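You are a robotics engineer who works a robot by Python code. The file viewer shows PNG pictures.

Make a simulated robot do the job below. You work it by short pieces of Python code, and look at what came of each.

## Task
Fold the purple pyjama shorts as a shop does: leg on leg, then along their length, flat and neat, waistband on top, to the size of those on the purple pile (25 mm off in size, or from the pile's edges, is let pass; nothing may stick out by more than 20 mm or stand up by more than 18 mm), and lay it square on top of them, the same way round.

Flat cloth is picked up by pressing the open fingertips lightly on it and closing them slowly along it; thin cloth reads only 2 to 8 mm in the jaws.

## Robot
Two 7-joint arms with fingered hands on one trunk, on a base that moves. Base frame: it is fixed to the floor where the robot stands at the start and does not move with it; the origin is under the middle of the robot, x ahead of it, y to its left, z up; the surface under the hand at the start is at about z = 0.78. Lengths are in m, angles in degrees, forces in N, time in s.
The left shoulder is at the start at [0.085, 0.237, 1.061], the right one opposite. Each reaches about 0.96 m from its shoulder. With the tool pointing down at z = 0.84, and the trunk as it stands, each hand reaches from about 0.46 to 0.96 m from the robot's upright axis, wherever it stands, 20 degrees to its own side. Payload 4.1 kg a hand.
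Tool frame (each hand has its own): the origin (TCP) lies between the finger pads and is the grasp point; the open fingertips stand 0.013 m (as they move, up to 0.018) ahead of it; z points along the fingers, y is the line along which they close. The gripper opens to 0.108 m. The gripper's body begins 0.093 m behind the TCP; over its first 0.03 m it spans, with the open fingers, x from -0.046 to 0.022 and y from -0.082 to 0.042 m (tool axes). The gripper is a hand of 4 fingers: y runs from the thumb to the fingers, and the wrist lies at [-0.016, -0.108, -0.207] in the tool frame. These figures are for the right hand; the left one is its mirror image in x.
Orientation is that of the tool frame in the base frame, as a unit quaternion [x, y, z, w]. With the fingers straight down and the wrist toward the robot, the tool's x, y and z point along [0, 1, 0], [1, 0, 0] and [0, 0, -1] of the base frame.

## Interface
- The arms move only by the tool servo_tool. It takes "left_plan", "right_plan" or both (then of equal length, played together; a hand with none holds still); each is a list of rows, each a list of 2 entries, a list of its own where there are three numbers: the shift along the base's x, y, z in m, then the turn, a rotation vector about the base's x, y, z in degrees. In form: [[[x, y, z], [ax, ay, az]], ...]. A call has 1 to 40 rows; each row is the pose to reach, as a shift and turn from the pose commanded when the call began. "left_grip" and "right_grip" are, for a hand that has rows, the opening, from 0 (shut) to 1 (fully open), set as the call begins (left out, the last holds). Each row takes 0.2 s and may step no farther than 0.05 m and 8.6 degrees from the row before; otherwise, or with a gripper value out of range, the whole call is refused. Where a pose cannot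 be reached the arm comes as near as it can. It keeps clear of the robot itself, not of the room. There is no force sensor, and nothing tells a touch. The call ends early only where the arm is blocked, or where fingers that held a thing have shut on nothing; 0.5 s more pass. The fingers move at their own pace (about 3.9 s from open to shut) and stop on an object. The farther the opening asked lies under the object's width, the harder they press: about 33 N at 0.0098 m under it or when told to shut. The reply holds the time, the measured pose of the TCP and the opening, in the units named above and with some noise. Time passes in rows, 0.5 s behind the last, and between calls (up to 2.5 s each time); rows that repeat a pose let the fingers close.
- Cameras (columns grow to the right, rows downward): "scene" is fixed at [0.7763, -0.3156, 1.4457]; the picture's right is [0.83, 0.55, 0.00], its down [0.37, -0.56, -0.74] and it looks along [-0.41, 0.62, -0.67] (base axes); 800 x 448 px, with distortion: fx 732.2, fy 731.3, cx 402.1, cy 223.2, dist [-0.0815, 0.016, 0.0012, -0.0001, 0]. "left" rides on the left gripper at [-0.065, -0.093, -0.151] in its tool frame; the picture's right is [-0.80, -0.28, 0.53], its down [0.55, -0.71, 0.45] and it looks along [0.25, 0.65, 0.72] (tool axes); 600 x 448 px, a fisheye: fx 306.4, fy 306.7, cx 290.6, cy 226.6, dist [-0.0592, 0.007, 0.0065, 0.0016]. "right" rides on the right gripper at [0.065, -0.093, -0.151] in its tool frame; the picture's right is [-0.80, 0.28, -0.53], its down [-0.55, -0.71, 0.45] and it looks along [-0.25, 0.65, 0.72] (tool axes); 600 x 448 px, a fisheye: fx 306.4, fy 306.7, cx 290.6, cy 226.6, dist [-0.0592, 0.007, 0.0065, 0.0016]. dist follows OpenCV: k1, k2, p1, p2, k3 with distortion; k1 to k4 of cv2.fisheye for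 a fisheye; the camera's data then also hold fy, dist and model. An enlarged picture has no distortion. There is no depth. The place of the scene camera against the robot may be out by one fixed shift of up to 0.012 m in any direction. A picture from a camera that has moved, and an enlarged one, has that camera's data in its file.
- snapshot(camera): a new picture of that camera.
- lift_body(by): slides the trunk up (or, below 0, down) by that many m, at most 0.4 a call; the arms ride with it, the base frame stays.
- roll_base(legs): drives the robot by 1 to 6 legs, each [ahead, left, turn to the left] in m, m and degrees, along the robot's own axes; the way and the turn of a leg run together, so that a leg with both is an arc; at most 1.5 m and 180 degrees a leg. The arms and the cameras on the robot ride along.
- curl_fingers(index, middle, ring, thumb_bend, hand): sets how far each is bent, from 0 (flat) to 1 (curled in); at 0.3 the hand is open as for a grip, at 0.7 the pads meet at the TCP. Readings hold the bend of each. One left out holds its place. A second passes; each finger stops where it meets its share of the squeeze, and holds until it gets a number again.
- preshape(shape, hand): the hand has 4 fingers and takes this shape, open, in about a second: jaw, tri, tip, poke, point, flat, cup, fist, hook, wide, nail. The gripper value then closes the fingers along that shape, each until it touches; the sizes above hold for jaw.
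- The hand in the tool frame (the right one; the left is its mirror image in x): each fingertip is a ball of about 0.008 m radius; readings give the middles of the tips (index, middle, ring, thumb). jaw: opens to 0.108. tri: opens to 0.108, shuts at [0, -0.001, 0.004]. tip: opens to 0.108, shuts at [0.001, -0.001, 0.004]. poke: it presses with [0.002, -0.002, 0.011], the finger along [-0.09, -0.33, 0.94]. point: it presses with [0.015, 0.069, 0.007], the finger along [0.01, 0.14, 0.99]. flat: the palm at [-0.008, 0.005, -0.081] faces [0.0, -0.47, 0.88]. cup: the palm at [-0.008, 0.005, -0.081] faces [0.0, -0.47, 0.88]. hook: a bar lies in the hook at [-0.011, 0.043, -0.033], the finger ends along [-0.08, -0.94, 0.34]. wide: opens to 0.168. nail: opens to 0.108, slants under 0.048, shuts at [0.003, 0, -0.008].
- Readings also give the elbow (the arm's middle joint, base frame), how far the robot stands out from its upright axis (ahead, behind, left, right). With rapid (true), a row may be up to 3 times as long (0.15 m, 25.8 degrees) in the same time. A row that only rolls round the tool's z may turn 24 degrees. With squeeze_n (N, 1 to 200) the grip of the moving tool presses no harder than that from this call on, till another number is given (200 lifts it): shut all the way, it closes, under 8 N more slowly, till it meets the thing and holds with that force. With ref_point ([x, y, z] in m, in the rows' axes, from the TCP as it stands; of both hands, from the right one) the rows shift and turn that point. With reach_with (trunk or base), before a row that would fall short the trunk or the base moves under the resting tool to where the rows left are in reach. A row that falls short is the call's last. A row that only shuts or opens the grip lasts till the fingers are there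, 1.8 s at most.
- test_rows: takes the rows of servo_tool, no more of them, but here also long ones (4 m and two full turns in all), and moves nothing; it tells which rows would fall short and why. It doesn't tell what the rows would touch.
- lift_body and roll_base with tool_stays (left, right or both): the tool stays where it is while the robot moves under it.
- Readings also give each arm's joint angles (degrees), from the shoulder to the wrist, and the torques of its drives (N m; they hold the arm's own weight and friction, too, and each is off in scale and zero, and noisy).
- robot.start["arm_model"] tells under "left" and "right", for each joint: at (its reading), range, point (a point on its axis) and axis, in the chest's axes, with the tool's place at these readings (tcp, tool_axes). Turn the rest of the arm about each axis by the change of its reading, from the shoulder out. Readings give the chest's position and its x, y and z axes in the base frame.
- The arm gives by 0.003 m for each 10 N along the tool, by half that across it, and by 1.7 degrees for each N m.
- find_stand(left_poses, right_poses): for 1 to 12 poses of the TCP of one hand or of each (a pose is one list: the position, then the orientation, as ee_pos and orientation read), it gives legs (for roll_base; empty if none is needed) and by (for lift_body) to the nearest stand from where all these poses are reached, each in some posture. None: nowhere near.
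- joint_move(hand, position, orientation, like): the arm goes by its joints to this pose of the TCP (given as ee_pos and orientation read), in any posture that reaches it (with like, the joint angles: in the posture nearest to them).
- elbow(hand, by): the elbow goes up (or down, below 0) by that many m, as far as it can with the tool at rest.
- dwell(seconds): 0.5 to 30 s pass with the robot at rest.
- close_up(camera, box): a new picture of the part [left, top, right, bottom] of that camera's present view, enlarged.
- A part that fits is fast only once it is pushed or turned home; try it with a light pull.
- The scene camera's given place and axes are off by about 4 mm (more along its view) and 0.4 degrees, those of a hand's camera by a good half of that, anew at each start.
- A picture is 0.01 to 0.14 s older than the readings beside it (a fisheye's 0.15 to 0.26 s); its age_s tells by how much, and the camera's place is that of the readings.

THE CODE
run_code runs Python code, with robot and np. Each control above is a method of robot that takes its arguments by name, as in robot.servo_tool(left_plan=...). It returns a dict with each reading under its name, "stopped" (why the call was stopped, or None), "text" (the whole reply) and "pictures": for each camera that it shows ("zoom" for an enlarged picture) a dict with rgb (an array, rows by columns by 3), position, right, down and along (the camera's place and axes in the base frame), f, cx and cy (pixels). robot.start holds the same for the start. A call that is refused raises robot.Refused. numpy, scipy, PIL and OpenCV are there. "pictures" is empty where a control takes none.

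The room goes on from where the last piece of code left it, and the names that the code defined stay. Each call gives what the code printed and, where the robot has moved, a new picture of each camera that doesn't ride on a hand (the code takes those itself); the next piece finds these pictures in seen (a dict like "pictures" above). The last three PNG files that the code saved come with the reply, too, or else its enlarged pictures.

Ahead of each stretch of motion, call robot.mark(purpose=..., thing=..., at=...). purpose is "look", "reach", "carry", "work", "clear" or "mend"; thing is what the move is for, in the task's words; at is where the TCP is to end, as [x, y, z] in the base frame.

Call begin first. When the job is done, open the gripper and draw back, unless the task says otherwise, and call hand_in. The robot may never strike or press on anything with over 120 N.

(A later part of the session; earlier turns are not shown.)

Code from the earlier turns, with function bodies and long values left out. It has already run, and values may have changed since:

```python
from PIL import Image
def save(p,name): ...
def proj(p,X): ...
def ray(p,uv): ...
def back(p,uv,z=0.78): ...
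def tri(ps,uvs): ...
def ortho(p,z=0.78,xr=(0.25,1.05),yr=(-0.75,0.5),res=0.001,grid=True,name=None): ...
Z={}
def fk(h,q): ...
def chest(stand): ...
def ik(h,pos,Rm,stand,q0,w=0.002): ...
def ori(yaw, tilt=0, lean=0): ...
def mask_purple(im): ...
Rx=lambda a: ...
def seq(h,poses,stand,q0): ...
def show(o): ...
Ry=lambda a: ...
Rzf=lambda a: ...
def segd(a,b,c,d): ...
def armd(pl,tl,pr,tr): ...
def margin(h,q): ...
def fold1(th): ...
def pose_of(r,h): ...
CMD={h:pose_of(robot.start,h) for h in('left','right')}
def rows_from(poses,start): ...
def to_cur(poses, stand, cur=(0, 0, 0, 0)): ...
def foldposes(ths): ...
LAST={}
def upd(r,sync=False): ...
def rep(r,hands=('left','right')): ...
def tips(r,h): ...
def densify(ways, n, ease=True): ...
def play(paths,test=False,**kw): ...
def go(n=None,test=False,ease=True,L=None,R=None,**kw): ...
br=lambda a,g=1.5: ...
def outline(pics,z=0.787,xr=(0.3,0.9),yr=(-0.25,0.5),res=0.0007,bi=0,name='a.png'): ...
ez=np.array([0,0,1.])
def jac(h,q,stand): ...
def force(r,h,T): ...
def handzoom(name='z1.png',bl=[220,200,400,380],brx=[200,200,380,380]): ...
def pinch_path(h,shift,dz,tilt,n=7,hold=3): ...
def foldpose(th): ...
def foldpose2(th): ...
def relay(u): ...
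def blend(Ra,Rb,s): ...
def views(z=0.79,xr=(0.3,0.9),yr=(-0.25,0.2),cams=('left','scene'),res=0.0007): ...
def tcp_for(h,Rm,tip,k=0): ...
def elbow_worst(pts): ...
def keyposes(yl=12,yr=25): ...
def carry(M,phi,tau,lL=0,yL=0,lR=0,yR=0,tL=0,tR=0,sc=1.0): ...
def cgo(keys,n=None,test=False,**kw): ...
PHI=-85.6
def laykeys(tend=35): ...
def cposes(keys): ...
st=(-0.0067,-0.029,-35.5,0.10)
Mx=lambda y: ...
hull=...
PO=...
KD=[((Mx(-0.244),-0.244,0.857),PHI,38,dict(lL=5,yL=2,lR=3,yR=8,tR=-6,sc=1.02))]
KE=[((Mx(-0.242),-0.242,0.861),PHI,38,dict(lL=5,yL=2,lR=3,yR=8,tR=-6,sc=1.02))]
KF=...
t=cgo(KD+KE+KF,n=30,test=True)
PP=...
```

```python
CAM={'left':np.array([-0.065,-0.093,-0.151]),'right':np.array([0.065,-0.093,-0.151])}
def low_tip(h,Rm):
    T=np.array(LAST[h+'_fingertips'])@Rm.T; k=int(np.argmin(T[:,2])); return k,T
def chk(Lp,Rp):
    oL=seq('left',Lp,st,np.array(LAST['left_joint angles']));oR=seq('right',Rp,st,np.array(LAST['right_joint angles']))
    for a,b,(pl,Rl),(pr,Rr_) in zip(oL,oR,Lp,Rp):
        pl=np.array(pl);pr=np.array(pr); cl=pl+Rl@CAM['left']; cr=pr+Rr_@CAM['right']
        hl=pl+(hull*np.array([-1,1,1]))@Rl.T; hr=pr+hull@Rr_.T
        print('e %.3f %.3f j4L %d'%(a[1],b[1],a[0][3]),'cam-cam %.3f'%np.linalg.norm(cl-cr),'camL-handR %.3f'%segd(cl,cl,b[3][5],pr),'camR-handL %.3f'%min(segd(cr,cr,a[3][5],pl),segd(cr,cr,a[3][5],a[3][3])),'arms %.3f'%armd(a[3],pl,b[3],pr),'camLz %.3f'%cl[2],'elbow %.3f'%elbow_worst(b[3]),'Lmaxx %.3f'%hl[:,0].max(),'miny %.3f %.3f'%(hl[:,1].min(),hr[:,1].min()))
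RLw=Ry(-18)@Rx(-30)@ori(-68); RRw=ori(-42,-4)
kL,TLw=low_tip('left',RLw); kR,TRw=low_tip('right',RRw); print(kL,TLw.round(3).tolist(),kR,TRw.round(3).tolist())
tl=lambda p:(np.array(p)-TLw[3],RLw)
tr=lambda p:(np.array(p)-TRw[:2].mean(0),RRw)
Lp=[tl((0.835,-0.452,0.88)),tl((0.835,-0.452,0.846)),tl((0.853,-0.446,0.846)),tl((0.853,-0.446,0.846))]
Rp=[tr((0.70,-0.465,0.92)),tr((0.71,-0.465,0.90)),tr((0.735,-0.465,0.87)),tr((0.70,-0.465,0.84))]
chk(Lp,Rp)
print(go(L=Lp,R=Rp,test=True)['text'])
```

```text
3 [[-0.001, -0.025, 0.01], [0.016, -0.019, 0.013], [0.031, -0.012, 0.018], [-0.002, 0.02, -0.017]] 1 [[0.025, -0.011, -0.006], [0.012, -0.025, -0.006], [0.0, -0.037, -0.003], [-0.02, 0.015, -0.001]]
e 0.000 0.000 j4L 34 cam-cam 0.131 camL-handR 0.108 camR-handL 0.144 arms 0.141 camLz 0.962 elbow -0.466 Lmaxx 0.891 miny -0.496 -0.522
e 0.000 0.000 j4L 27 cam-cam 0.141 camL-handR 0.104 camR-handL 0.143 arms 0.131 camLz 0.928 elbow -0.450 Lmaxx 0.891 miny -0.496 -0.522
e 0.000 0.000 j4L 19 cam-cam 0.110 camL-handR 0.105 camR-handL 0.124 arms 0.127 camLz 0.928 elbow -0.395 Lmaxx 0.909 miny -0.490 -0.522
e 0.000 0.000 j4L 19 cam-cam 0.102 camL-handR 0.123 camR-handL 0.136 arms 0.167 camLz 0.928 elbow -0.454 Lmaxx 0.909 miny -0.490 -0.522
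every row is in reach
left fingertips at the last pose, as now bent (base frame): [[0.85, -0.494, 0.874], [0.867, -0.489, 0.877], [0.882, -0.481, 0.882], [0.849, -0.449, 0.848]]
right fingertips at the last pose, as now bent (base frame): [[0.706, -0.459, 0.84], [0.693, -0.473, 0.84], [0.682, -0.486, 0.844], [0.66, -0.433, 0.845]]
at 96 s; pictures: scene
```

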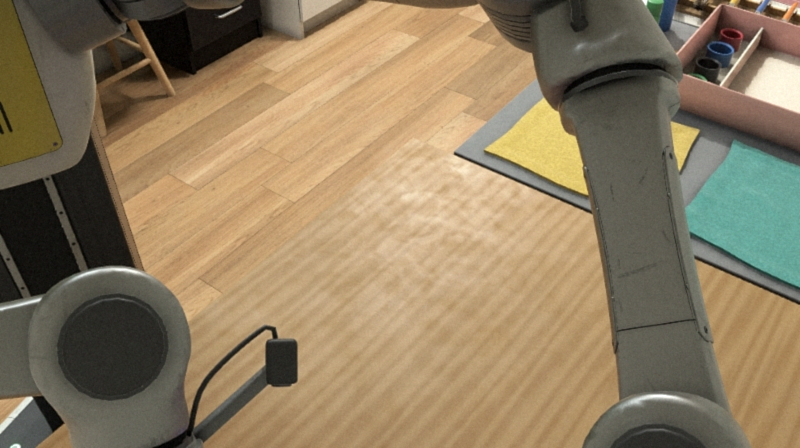

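```python
RRw=ori(-42,-12); kR,TRw=low_tip('right',RRw); print(TRw.round(3).tolist())
tr=lambda p:(np.array(p)-TRw[:2].mean(0),RRw)
Lp=[tl((0.833,-0.42,0.895)),tl((0.835,-0.455,0.857))]
Rp=[tr((0.69,-0.43,0.92)),tr((0.712,-0.465,0.895))]
chk(Lp+[tl((0.853,-0.449,0.846))]*2,Rp+[tr((0.735,-0.465,0.87)),tr((0.70,-0.465,0.835))])
t=go(L=Lp,R=Rp,n=14,test=True); print(t['text'])
if 'every row is in reach' in t['text']:
    robot.mark(purpose='work',thing='purple pyjama shorts',at=[float(v) for v in tl((0.853,-0.449,0.846))[0]])
    r=go(L=Lp,R=Rp,n=14); rep(r)
    for h in('left','right'): print(h,tips(r,h).round(4).tolist())
    T0={h:np.array(r[h+'_joint torques']) for h in('left','right')}
    PQ=views(z=0.84,xr=(0.55,1.0),yr=(-0.6,-0.13),cams=('left','right'))
    handzoom('z2.png',bl=[260,170,500,410],brx=[130,150,370,390])
```

```text
[[0.024, -0.01, -0.009], [0.011, -0.024, -0.009], [-0.0, -0.037, -0.006], [-0.02, 0.015, 0.002]]
e 0.000 0.000 j4L 46 cam-cam 0.127 camL-handR 0.110 camR-handL 0.147 arms 0.148 camLz 0.977 elbow -0.445 Lmaxx 0.889 miny -0.464 -0.493
e 0.000 0.000 j4L 27 cam-cam 0.134 camL-handR 0.103 camR-handL 0.142 arms 0.128 camLz 0.939 elbow -0.404 Lmaxx 0.891 miny -0.499 -0.528
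e 0.000 0.010 j4L 20 cam-cam 0.121 camL-handR 0.106 camR-handL 0.133 arms 0.125 camLz 0.928 elbow -0.348 Lmaxx 0.909 miny -0.493 -0.528
e 0.000 0.000 j4L 20 cam-cam 0.100 camL-handR 0.121 camR-handL 0.137 arms 0.166 camLz 0.928 elbow -0.419 Lmaxx 0.909 miny -0.493 -0.528
every row is in reach
left fingertips at the last pose, as now bent (base frame): [[0.832, -0.503, 0.885], [0.849, -0.498, 0.888], [0.864, -0.49, 0.893], [0.831, -0.458, 0.859]]
right fingertips at the last pose, as now bent (base frame): [[0.718, -0.459, 0.895], [0.705, -0.473, 0.895], [0.694, -0.487, 0.899], [0.673, -0.434, 0.907]]
t 100.2 stopped None base [-0.0067, -0.0291, -35.5] chest [0.0007, -0.0282, 1.1566]
  left [ 0.8332 -0.4779  0.8753] d [-3.7 -3.   1.4] dang 0.1 w 0.0353 bend [0.57, 0.57, 0.57, 0.57] q [68.1, 25.8, -78.8, 30.9, 3.3, 15.4, 73.6] elb [0.534, -0.038, 1.047]
  right [ 0.6935 -0.4495  0.9042] d [-1.  -1.5 -0. ] dang 0.2 w 0.0372 bend [0.57, 0.57, 0.57, 0.56] q [88.7, 9.2, -80.0, 44.3, 69.4, -70.2, 63.9] elb [0.287, -0.421, 1.149]
left [[0.8324, -0.5026, 0.8849], [0.8492, -0.497, 0.8882], [0.864, -0.4903, 0.8929], [0.8313, -0.458, 0.8583]]
right [[0.7177, -0.4598, 0.8951], [0.7043, -0.4734, 0.895], [0.6934, -0.4862, 0.8983], [0.6733, -0.4345, 0.9063]]
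at 100 s; pictures: scene, z1.png, a.png, z2.png
```

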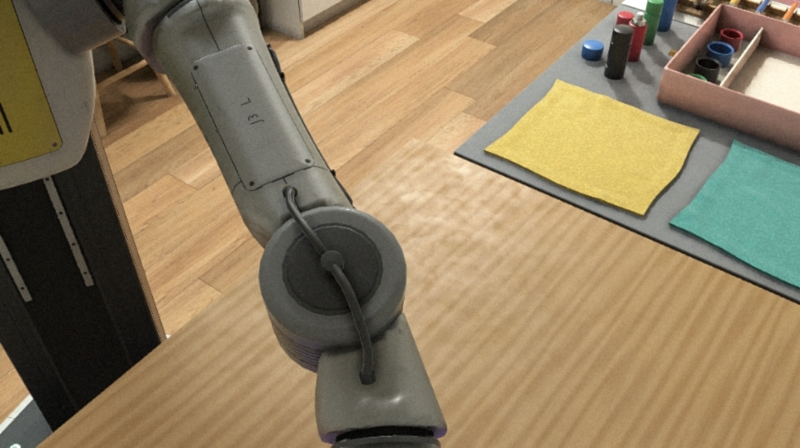

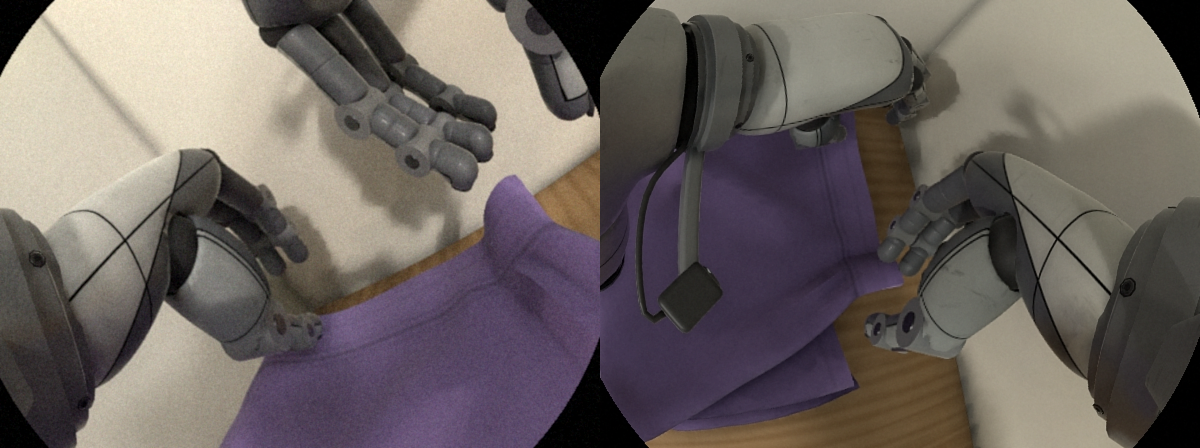

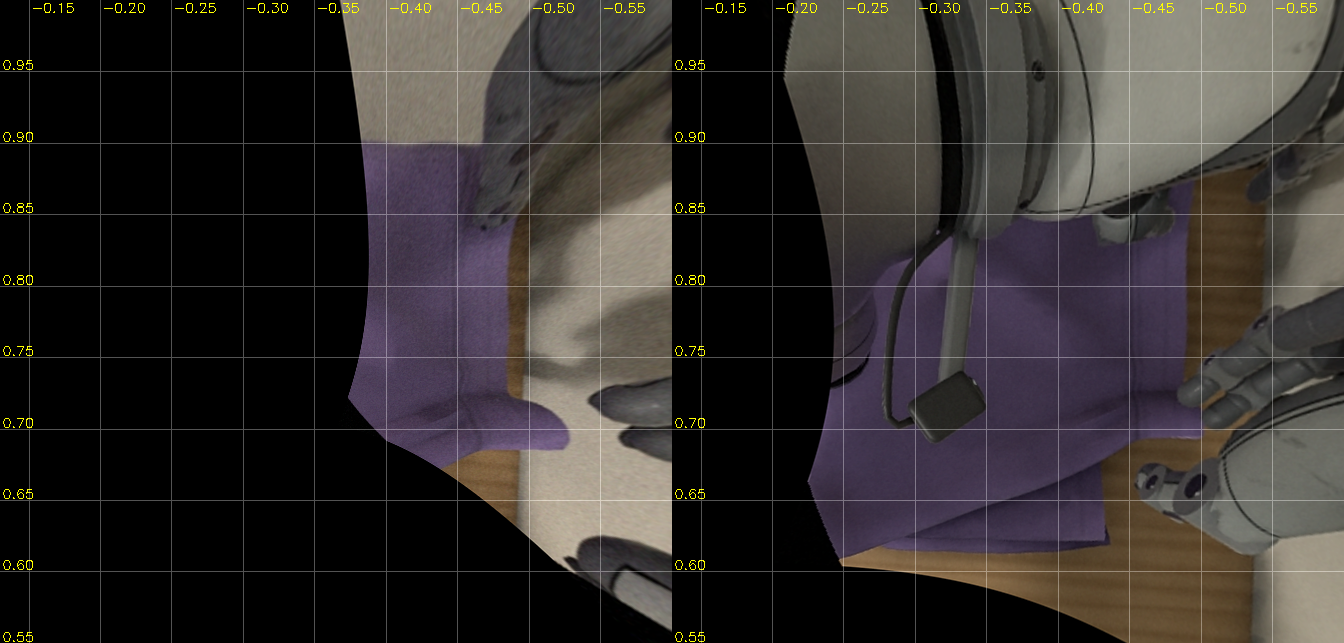

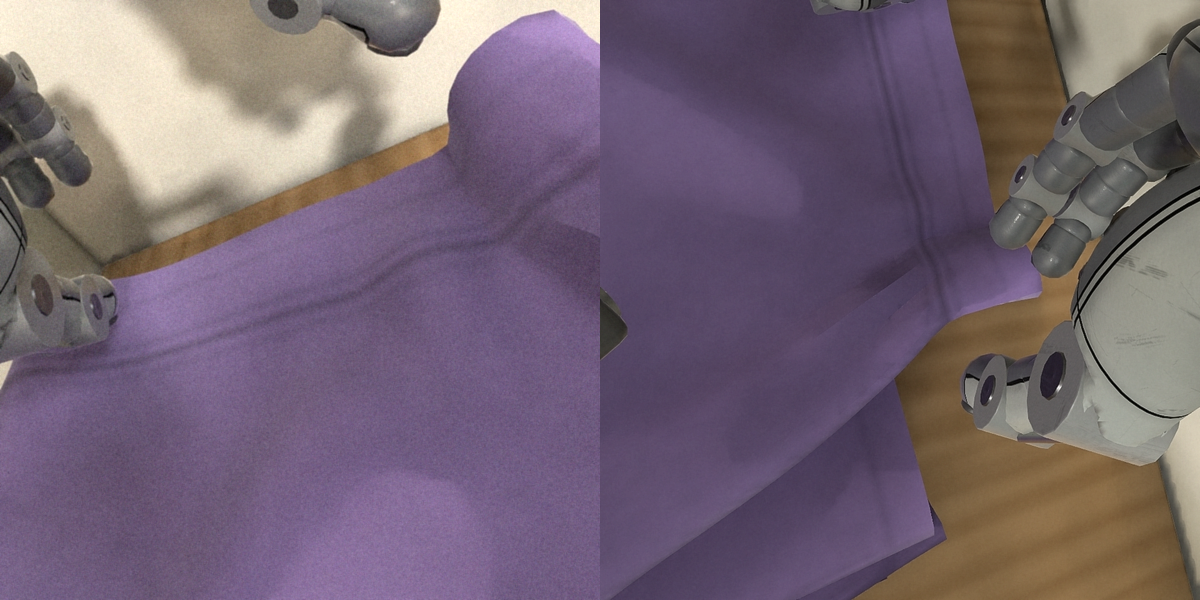

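```python
r=go(L=[(CMD['left'][0]-ez*0.0125,RLw)],n=3); rep(r,('left',))
print(tips(r,'left').round(4).tolist(),force(r,'left',T0['left']).round(1))
```

```text
t 101.2 stopped None base [-0.0067, -0.0291, -35.5] chest [0.0007, -0.0284, 1.1566]
  left [ 0.8338 -0.4779  0.8628] d [-3.1 -3.   1.4] dang 0.1 w 0.0353 bend [0.57, 0.57, 0.57, 0.57] q [67.5, 23.8, -78.2, 27.3, 4.4, 17.3, 71.5] elb [0.527, -0.047, 1.039]
[[0.833, -0.5026, 0.8724], [0.8498, -0.497, 0.8757], [0.8646, -0.4903, 0.8804], [0.8319, -0.458, 0.8458]] [ 0.6 -1.1  0.3]
at 101 s; pictures: scene
```

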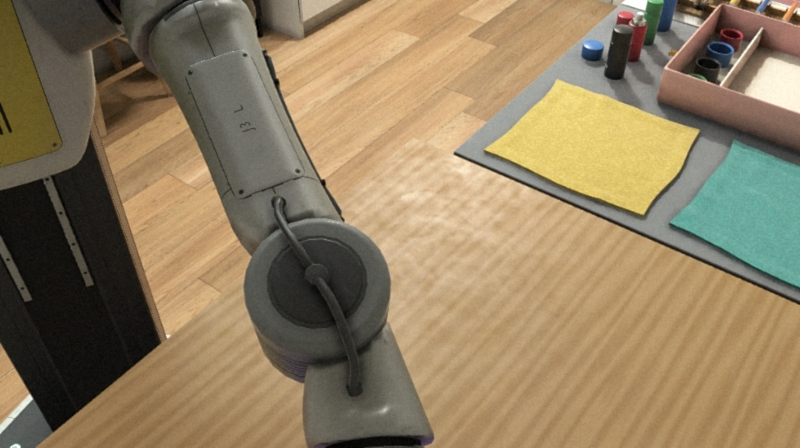

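```python
r=go(L=[(CMD['left'][0]-ez*0.004,RLw)],n=2); rep(r,('left',))
print(tips(r,'left').round(4).tolist(),force(r,'left',T0['left']).round(1))
handzoom('z2.png',bl=[220,250,400,430],brx=[130,80,310,260]);
```

```text
t 101.9 stopped None base [-0.0067, -0.029, -35.5] chest [0.0003, -0.028, 1.1567]
  left [ 0.8338 -0.4776  0.8597] d [-3.1 -2.7  2.3] dang 0.1 w 0.0361 bend [0.57, 0.57, 0.57, 0.57] q [67.4, 23.1, -78.2, 26.1, 4.7, 17.8, 71.1] elb [0.524, -0.05, 1.037]
[[0.833, -0.5023, 0.8693], [0.8498, -0.4967, 0.8726], [0.8646, -0.49, 0.8773], [0.8316, -0.459, 0.8428]] [ 1.3 -1.8  1.3]
at 102 s; pictures: scene, z2.png
```

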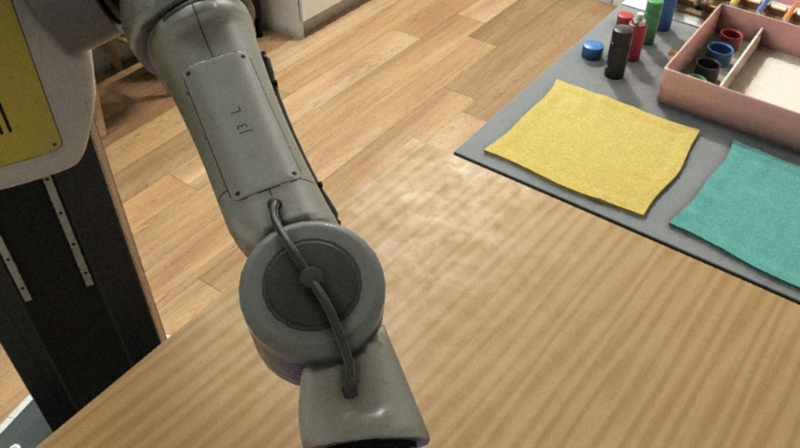

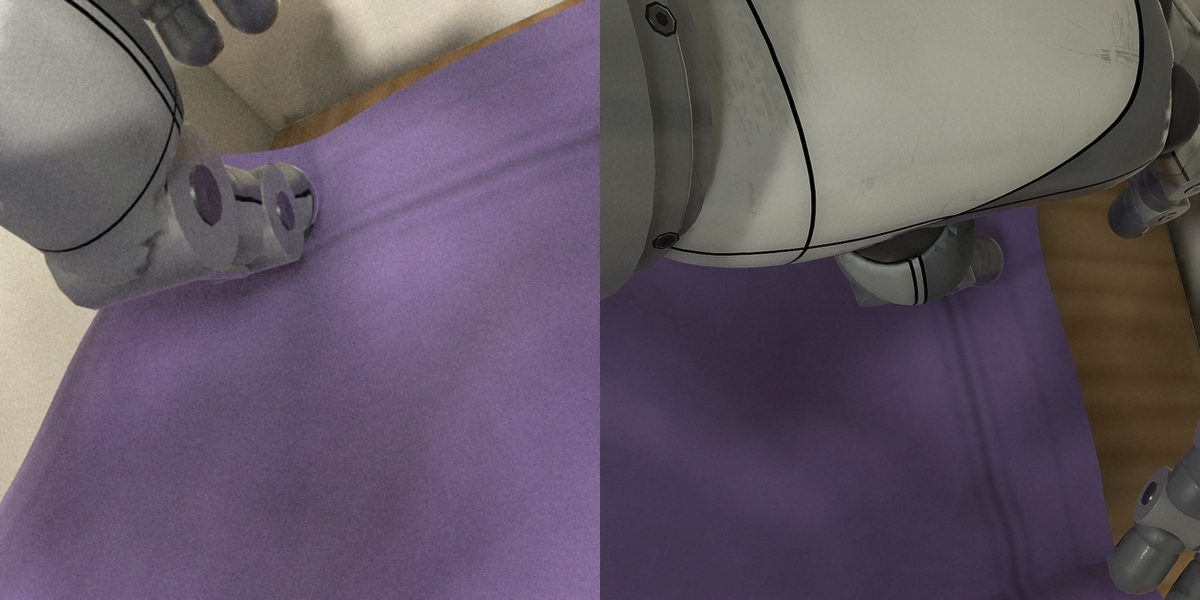

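```python
Lp=[(CMD['left'][0]+np.array([0.019,0.005,-0.0005]),RLw)]
t=go(L=Lp,n=6,test=True); print(t['text'])
if 'every row is in reach' in t['text']:
    r=go(L=Lp,n=6); rep(r,('left',))
    print(tips(r,'left').round(4).tolist(),force(r,'left',T0['left']).round(1))
    PR_=views(z=0.838,xr=(0.55,1.0),yr=(-0.6,-0.13),cams=('left','right'))
    handzoom('z2.png',bl=[400,130,580,310],brx=[150,230,350,430])
```

```text
every row is in reach
left fingertips at the last pose, as now bent (base frame): [[0.851, -0.498, 0.868], [0.868, -0.493, 0.871], [0.883, -0.485, 0.876], [0.85, -0.454, 0.842]]
t 103.6 stopped None base [-0.0067, -0.0291, -35.5] chest [-0.0002, -0.0283, 1.1544]
  left [ 0.8533 -0.474   0.859 ] d [-2.6 -4.1  2.1] dang 0.3 w 0.0353 bend [0.57, 0.57, 0.57, 0.57] q [75.3, 19.6, -122.0, 20.4, 62.0, 25.4, 56.1] elb [0.517, -0.08, 1.058]
[[0.8526, -0.4987, 0.8687], [0.8694, -0.493, 0.8718], [0.8841, -0.4864, 0.8765], [0.851, -0.4554, 0.8421]] [-24.2  17.9  10.4]
at 104 s; pictures: scene, z1.png, a.png, z2.png
```

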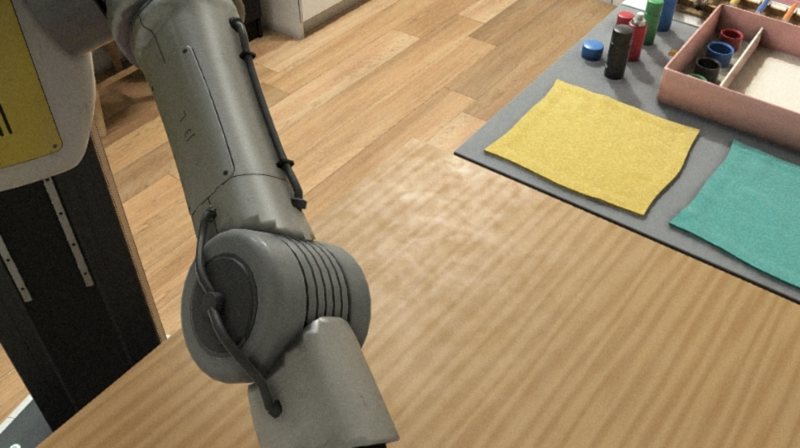

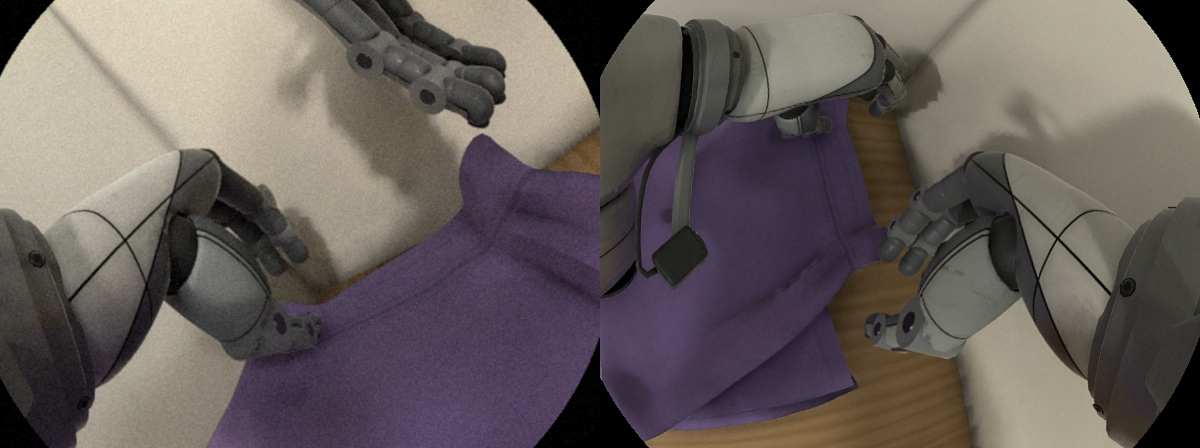

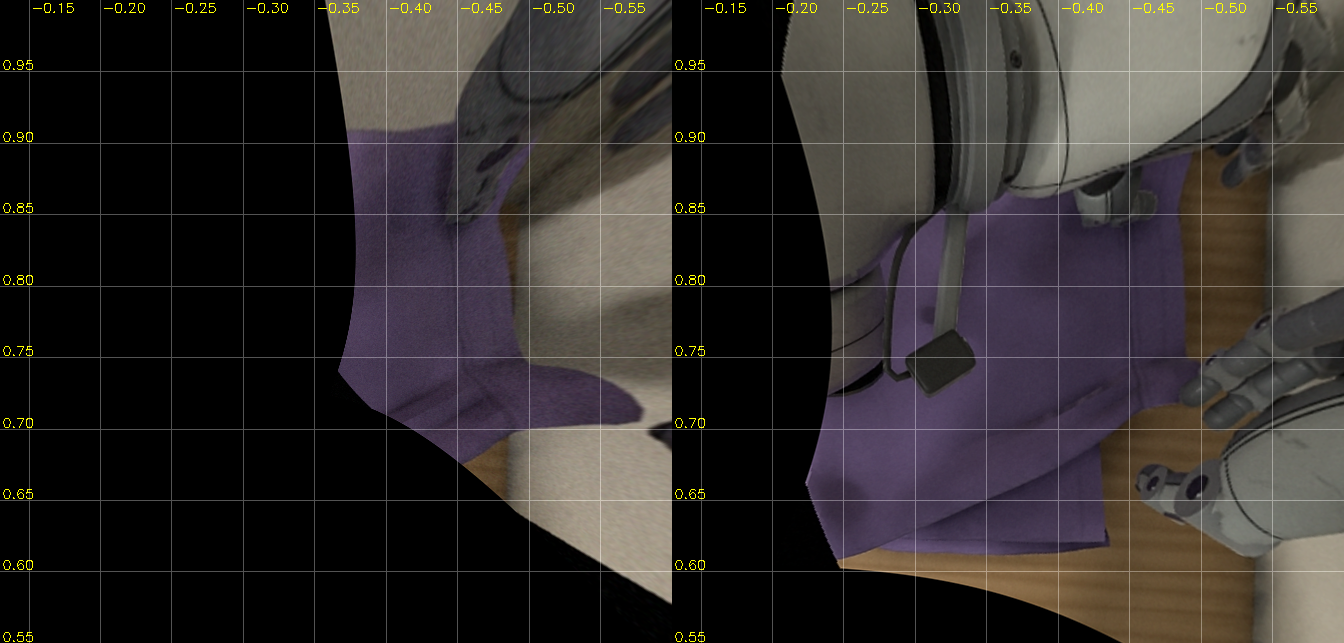

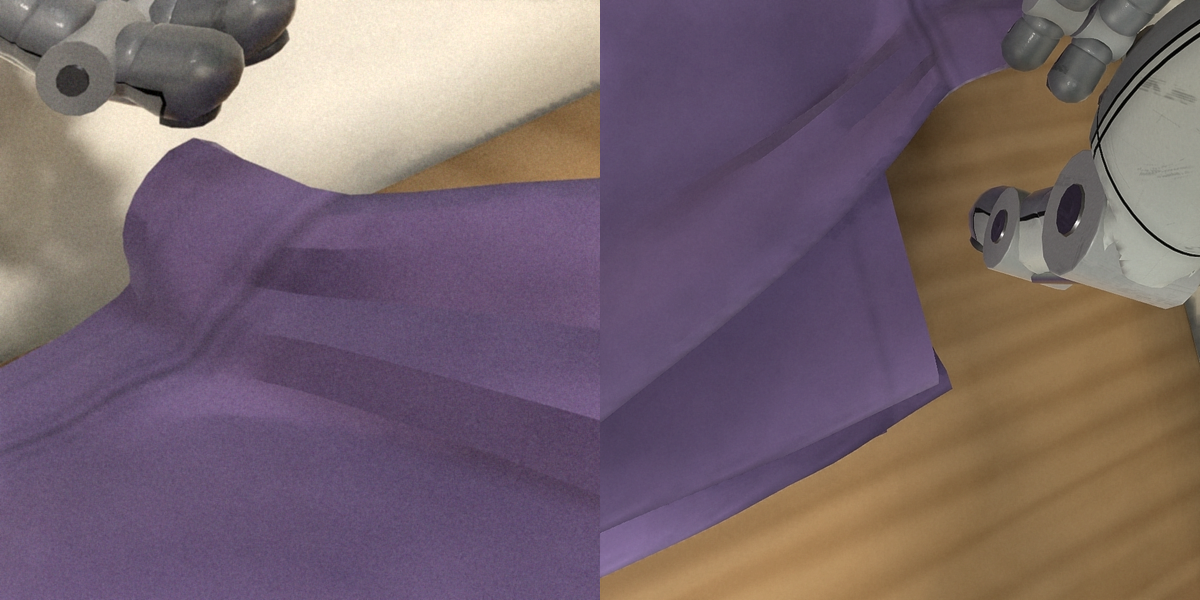

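```python
RRw=ori(-40,-3); kR,TRw=low_tip('right',RRw); print(TRw.round(3).tolist())
tr=lambda p:(np.array(p)-TRw[:2].mean(0),RRw)
Rp=[tr((0.742,-0.467,0.885)),tr((0.744,-0.467,0.856)),tr((0.735,-0.467,0.846)),tr((0.718,-0.467,0.8435))]
chk([CMD['left']]*4,Rp)
t=go(R=Rp,n=13,test=True); print(t['text'])
if 'every row is in reach' in t['text']:
    robot.mark(purpose='work',thing='purple pyjama shorts',at=[float(v) for v in Rp[-1][0]])
    r=go(R=Rp,n=13); rep(r)
    print(tips(r,'right').round(4).tolist(),force(r,'right',T0['right']).round(1))
    handzoom('z2.png',bl=[400,130,600,330],brx=[190,170,370,350])
```

```text
[[0.025, -0.01, -0.005], [0.013, -0.024, -0.005], [0.002, -0.037, -0.002], [-0.021, 0.014, -0.002]]
e 0.001 0.000 j4L 21 cam-cam 0.128 camL-handR 0.104 camR-handL 0.128 arms 0.120 camLz 0.922 elbow -0.394 Lmaxx 0.910 miny -0.494 -0.523
e 0.001 0.000 j4L 21 cam-cam 0.100 camL-handR 0.101 camR-handL 0.115 arms 0.121 camLz 0.922 elbow -0.372 Lmaxx 0.910 miny -0.494 -0.523
e 0.001 0.000 j4L 21 cam-cam 0.094 camL-handR 0.104 camR-handL 0.117 arms 0.131 camLz 0.922 elbow -0.399 Lmaxx 0.910 miny -0.494 -0.523
e 0.001 0.000 j4L 21 cam-cam 0.101 camL-handR 0.113 camR-handL 0.127 arms 0.148 camLz 0.922 elbow -0.435 Lmaxx 0.910 miny -0.494 -0.523
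every row is in reach
right fingertips at the last pose, as now bent (base frame): [[0.723, -0.461, 0.844], [0.711, -0.476, 0.844], [0.7, -0.489, 0.848], [0.677, -0.436, 0.847]]
t 106.7 stopped None base [-0.0067, -0.0291, -35.5] chest [-0.0004, -0.0283, 1.1547]
  left [ 0.8533 -0.4742  0.8594] d [-2.6 -4.3  2.5] dang 0.2 w 0.0357 bend [0.57, 0.57, 0.57, 0.57] q [75.2, 19.5, -121.7, 20.3, 61.7, 25.3, 56.1] elb [0.517, -0.08, 1.058]
  right [ 0.6963 -0.4515  0.8495] d [-2.7 -1.7  0.7] dang 0.2 w 0.0369 bend [0.56, 0.57, 0.57, 0.56] q [84.0, 12.4, -87.7, 54.6, 57.6, -61.6, 76.4] elb [0.271, -0.446, 1.118]
[[0.7217, -0.4616, 0.8444], [0.7088, -0.4757, 0.8441], [0.698, -0.4886, 0.8474], [0.6755, -0.4372, 0.8477]] [ 1.6 -0.5  2. ]
at 107 s; pictures: scene, z2.png
```

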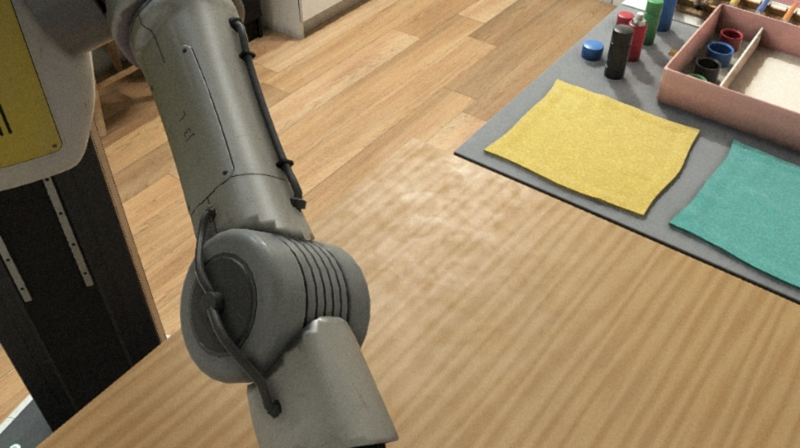

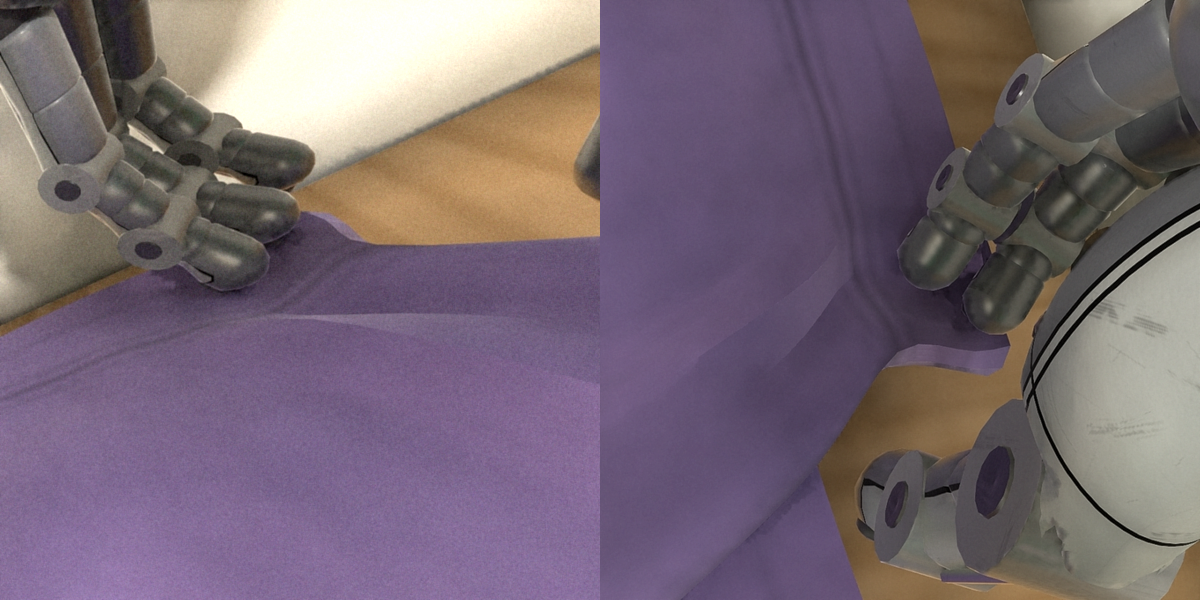

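```python
p0=CMD['right'][0]
r=play({'right':[(p0-ez*d,RRw) for d in (0.002,0.004,0.005,0.005,0.005)]}); rep(r,('right',))
print(tips(r,'right').round(4).tolist(),force(r,'right',T0['right']).round(1))
zl,zr=handzoom('z3.png',bl=[400,130,600,330],brx=[190,170,370,350])
r=go(R=[(p0+np.array([-0.012,0.002,0.045]),RRw)],n=6); rep(r,('right',))
Z['lf'],Z['rf']=handzoom('z2.png',bl=[400,130,600,330],brx=[190,170,370,350])
```

```text
t 107.8 stopped None base [-0.0067, -0.0291, -35.5] chest [-0.0007, -0.028, 1.1547]
  right [ 0.6972 -0.4515  0.8483] d [-1.8 -1.7  4.5] dang 0.6 w 0.0357 bend [0.57, 0.57, 0.57, 0.56] q [83.8, 12.2, -87.7, 54.3, 57.2, -61.3, 76.6] elb [0.271, -0.446, 1.117]
[[0.7214, -0.4615, 0.843], [0.7099, -0.4752, 0.8429], [0.6989, -0.4886, 0.8464], [0.6764, -0.4372, 0.8463]] [ 6.7 -2.   6.7]
t 109.8 stopped None base [-0.0067, -0.029, -35.5] chest [-0.0005, -0.0283, 1.1547]
  right [ 0.6835 -0.449   0.8938] d [-3.5 -1.2  0. ] dang 0.2 w 0.0357 bend [0.57, 0.57, 0.57, 0.56] q [86.2, 17.1, -84.8, 63.2, 57.8, -67.0, 78.0] elb [0.26, -0.47, 1.143]
at 110 s; pictures: scene, z3.png, z2.png
```

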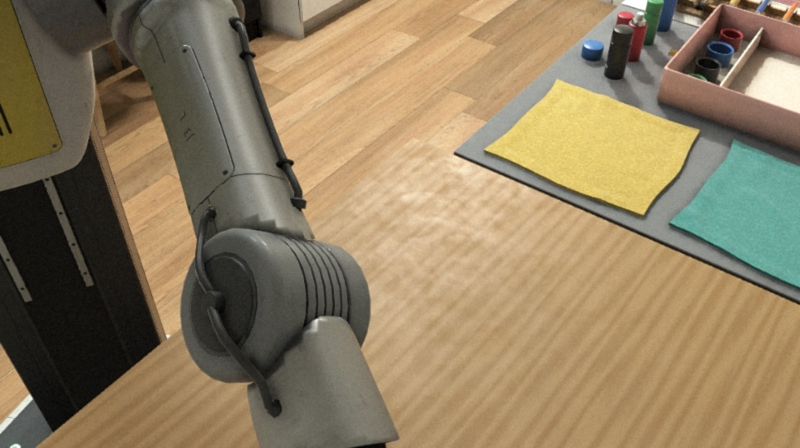

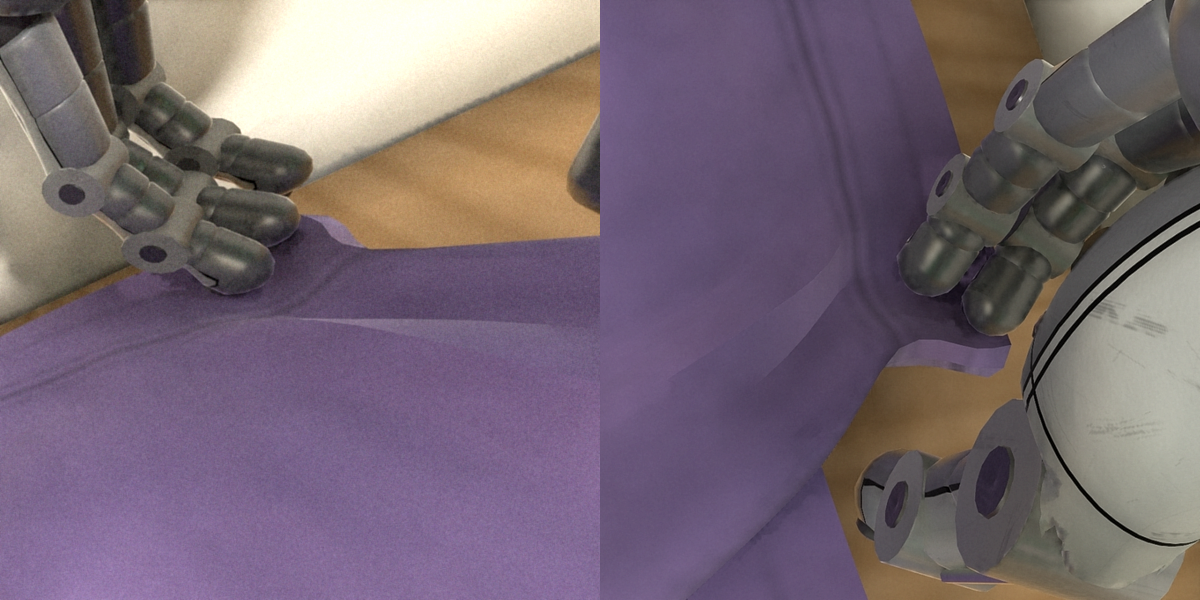

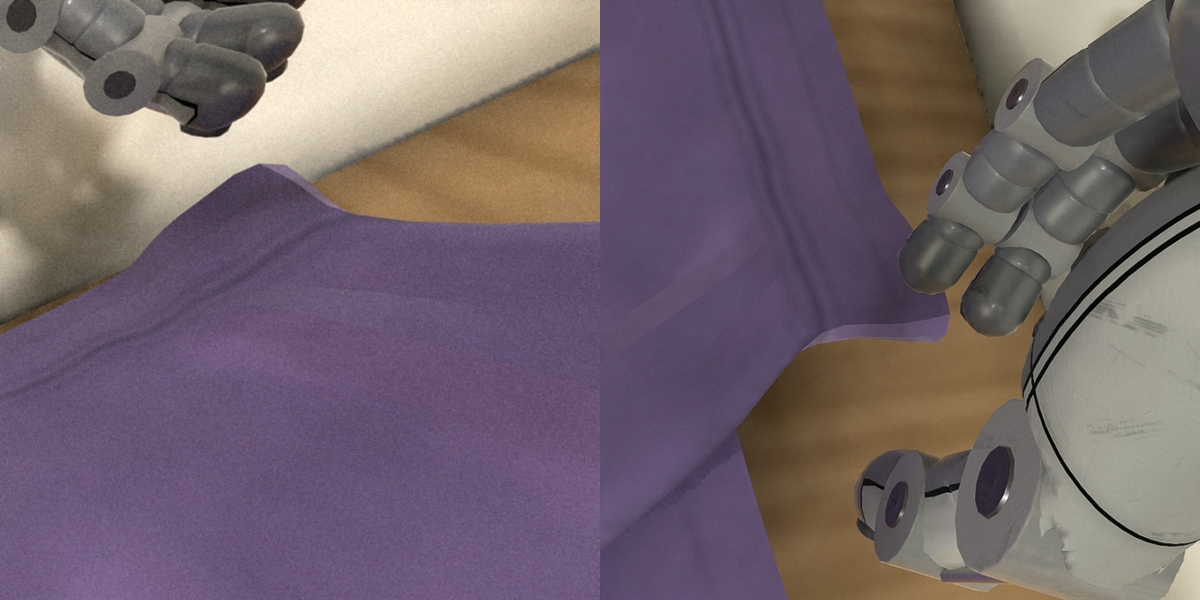

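```python
print('tip',tri([Z['lf'],Z['rf']],[(261,165),(348,313)]))
print('tip2',tri([Z['lf'],Z['rf']],[(281,166),(345,339)]))
print('stitch end',tri([Z['lf'],Z['rf']],[(340,211),(226,327)]))
print('foot',tri([Z['lf'],Z['rf']],[(133,266),(283,190)]))
PS=views(z=0.838,xr=(0.55,1.0),yr=(-0.6,-0.13),cams=('left','right'))
```

```text
tip (array([ 0.70118269, -0.48749217,  0.85126277]), [0.002685731748012853, 0.0026857317480129916])
tip2 (array([ 0.69645891, -0.48862663,  0.84642688]), [0.0013743740219678204, 0.001374374021967898])
stitch end (array([ 0.70295227, -0.45016146,  0.85289509]), [0.0021271013836825633, 0.002127101383682846])
foot (array([ 0.74127057, -0.48505079,  0.84127521]), [0.003095937045753822, 0.003095937045753777])
at 110 s; pictures: z1.png, a.png
```

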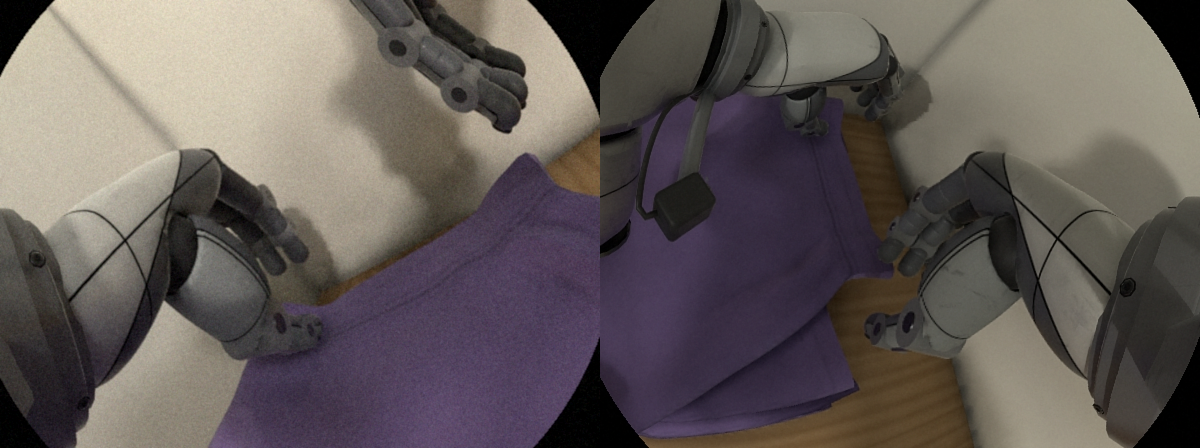

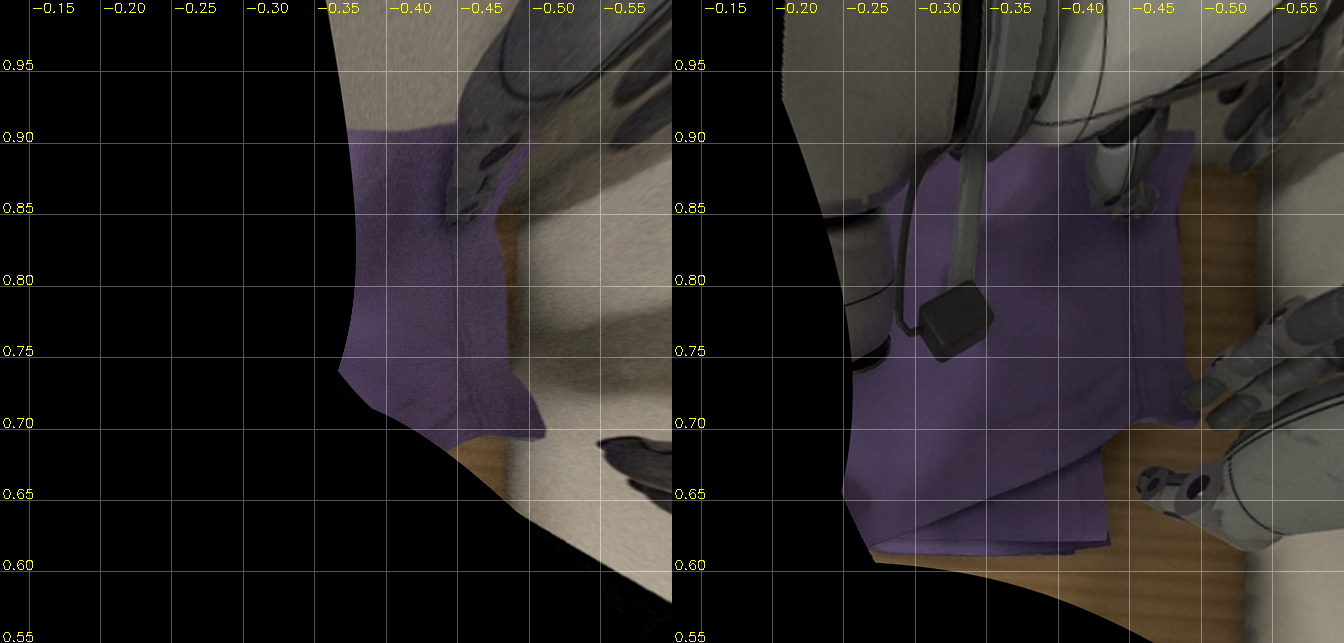

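```python
RLf=ori(-84,6,-3); RRf=ori(-64,2,5)
TLf=np.array(LAST['left_fingertips'])@RLf.T; TRf=np.array(LAST['right_fingertips'])@RRf.T
print(TLf.round(4).tolist(),TRf.round(4).tolist())
fl=lambda p:(np.array(p)-TLf[1]+np.array([0.003,0.003,-0.0015]),RLf)
fr=lambda p:(np.array(p)-TRf[1]+np.array([0.001,0.001,0]),RRf)
pl0=CMD['left'][0]
Lp=[(pl0+np.array([-0.002,0.006,0.035]),RLw),(np.array([0.845,-0.33,0.925]),blend(RLw,RLf,0.55)),fl((0.863,-0.225,0.895))]
Rp=[(CMD['right'][0]+np.array([-0.003,0.02,0.008]),RRw),(np.array([0.655,-0.32,0.915]),blend(RRw,RRf,0.7)),fr((0.640,-0.241,0.895))]
chk(Lp+[fl((0.863,-0.225,0.847))],Rp+[fr((0.640,-0.241,0.8465))])
t=go(L=Lp+[fl((0.863,-0.225,0.847))],R=Rp+[fr((0.640,-0.241,0.8465))],test=True); print(t['text'])
if 'every row is in reach' in t['text']:
    robot.mark(purpose='work',thing='purple pyjama shorts',at=[float(v) for v in fr((0.640,-0.241,0.8465))[0]])
    r=go(L=Lp,R=Rp,n=16); rep(r)
    for h in('left','right'): print(h,tips(r,h).round(4).tolist())
    T0={h:np.array(r[h+'_joint torques']) for h in('left','right')}
    PT=views(z=0.845,xr=(0.55,1.0),yr=(-0.6,-0.13),cams=('left','right'))
```

```text
[[-0.0052, -0.0259, -0.0012], [0.0128, -0.0249, -0.001], [0.0294, -0.0233, 0.0015], [-0.0012, 0.0265, -0.0058]] [[0.0198, -0.0193, -0.003], [0.0025, -0.027, -0.0043], [-0.0133, -0.0346, -0.0023], [-0.0128, 0.0214, -0.0042]]
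e 0.000 0.000 j4L 38 cam-cam 0.124 camL-handR 0.107 camR-handL 0.135 arms 0.154 camLz 0.957 elbow -0.461 Lmaxx 0.908 miny -0.488 -0.501
e 0.000 0.000 j4L 58 cam-cam 0.106 camL-handR 0.157 camR-handL 0.157 arms 0.190 camLz 1.037 elbow -0.428 Lmaxx 0.898 miny -0.360 -0.391
e 0.000 0.000 j4L 50 cam-cam 0.144 camL-handR 0.205 camR-handL 0.170 arms 0.211 camLz 1.038 elbow -0.356 Lmaxx 0.912 miny -0.241 -0.281
e 0.000 0.000 j4L 46 cam-cam 0.144 camL-handR 0.205 camR-handL 0.172 arms 0.212 camLz 0.990 elbow -0.349 Lmaxx 0.912 miny -0.241 -0.281
every row is in reach
left fingertips at the last pose, as now bent (base frame): [[0.844, -0.226, 0.847], [0.862, -0.225, 0.847], [0.879, -0.223, 0.85], [0.849, -0.175, 0.842]]
right fingertips at the last pose, as now bent (base frame): [[0.657, -0.234, 0.848], [0.64, -0.241, 0.847], [0.625, -0.25, 0.85], [0.624, -0.192, 0.847]]
t 114.6 stopped None base [-0.0067, -0.029, -35.5] chest [0.0011, -0.0265, 1.1531]
  left [ 0.8498 -0.2004  0.8961] d [-3.4 -3.3  1.6] dang 0.2 w 0.0353 bend [0.57, 0.57, 0.57, 0.57] q [74.8, 55.7, -96.1, 41.7, -23.0, 52.3, 106.4] elb [0.588, 0.124, 1.149]
  right [ 0.6377 -0.2158  0.8989] d [-0.8 -2.8 -0.4] dang 0.4 w 0.0357 bend [0.57, 0.57, 0.57, 0.56] q [90.5, 0.3, -84.9, 76.8, 53.3, -96.1, 125.9] elb [0.306, -0.363, 1.138]
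left [[0.8445, -0.2263, 0.895], [0.8625, -0.2254, 0.8951], [0.8791, -0.2239, 0.8975], [0.849, -0.1741, 0.8899]]
right [[0.6576, -0.235, 0.8958], [0.6403, -0.2428, 0.8946], [0.6245, -0.2505, 0.8966], [0.6248, -0.1944, 0.8948]]
at 115 s; pictures: scene, z1.png, a.png
```

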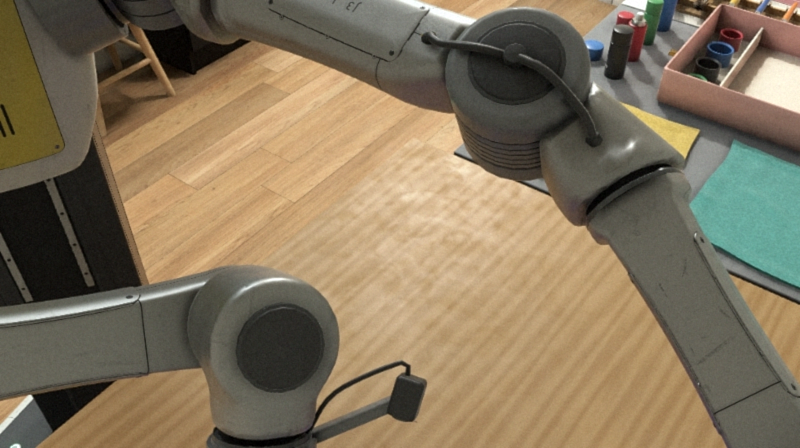

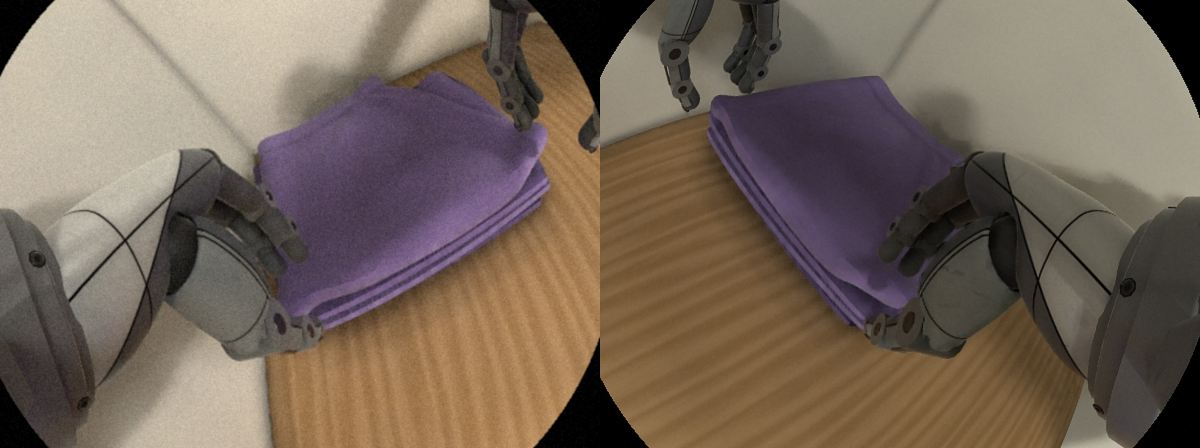

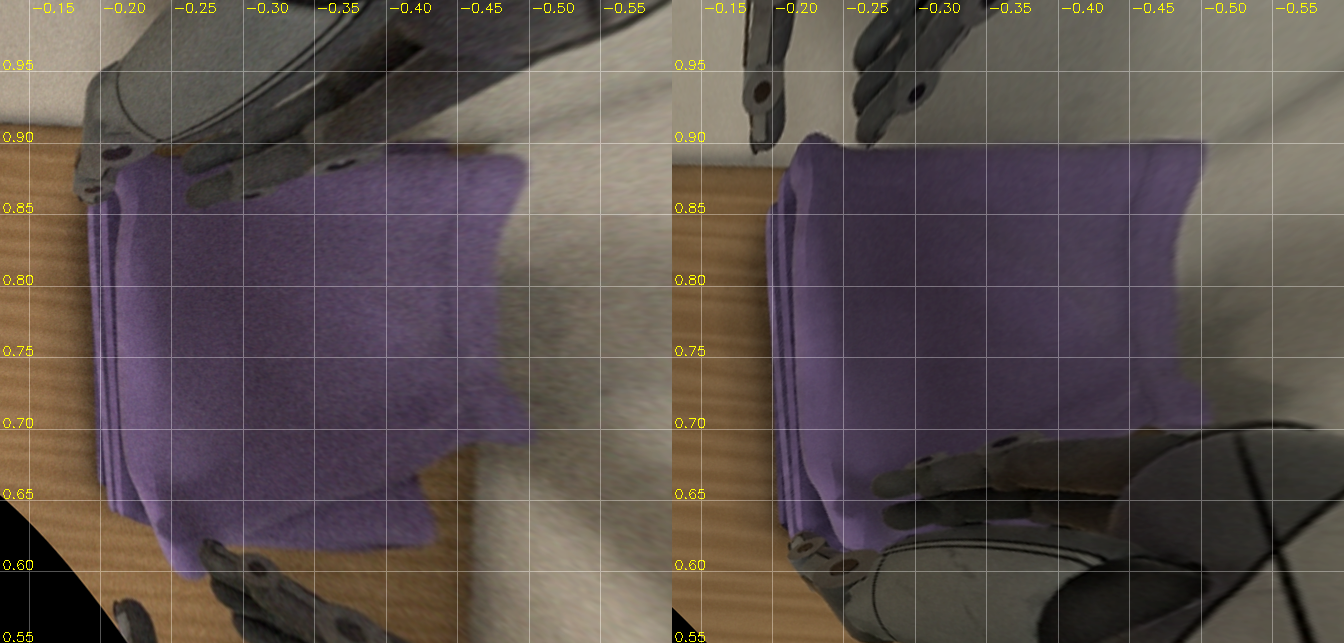

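```python
r=go(L=[fl((0.863,-0.224,0.8475))],R=[fr((0.640,-0.240,0.8462))],n=7); rep(r)
for h in('left','right'): print(h,tips(r,h).round(4).tolist(),force(r,h,T0[h]).round(1))
handzoom('z2.png',bl=[240,130,600,400],brx=[80,60,360,340])
V={c:robot.snapshot(camera=c)['pictures'][c] for c in('left','right')}
Image.fromarray(np.hstack([br(V['left']['rgb']),br(V['right']['rgb'],1.5)])).save('z1.png')
```

```text
t 117.1 stopped None base [-0.0067, -0.0291, -35.5] chest [0.0003, -0.0261, 1.1543]
  left [ 0.8496 -0.1995  0.8494] d [-3.6 -3.4  2.4] dang 0.3 w 0.0346 bend [0.57, 0.57, 0.57, 0.57] q [70.4, 52.5, -94.8, 38.1, -21.3, 51.1, 102.3] elb [0.585, 0.115, 1.118]
  right [ 0.6376 -0.2135  0.8504] d [-0.9 -1.5 -0.1] dang 0.2 w 0.0357 bend [0.57, 0.57, 0.57, 0.56] q [89.0, -1.7, -91.1, 73.9, 53.4, -90.8, 128.7] elb [0.306, -0.354, 1.123]
left [[0.8443, -0.2254, 0.8483], [0.861, -0.2242, 0.847], [0.8802, -0.2224, 0.8507], [0.8488, -0.1732, 0.8431]] [ 1.4 -1.1  0.7]
right [[0.6564, -0.2322, 0.8482], [0.6403, -0.24, 0.845], [0.6244, -0.2482, 0.8482], [0.6247, -0.1921, 0.8463]] [ 0.4 -0.1  2.5]
at 117 s; pictures: scene, z2.png, z1.png
```

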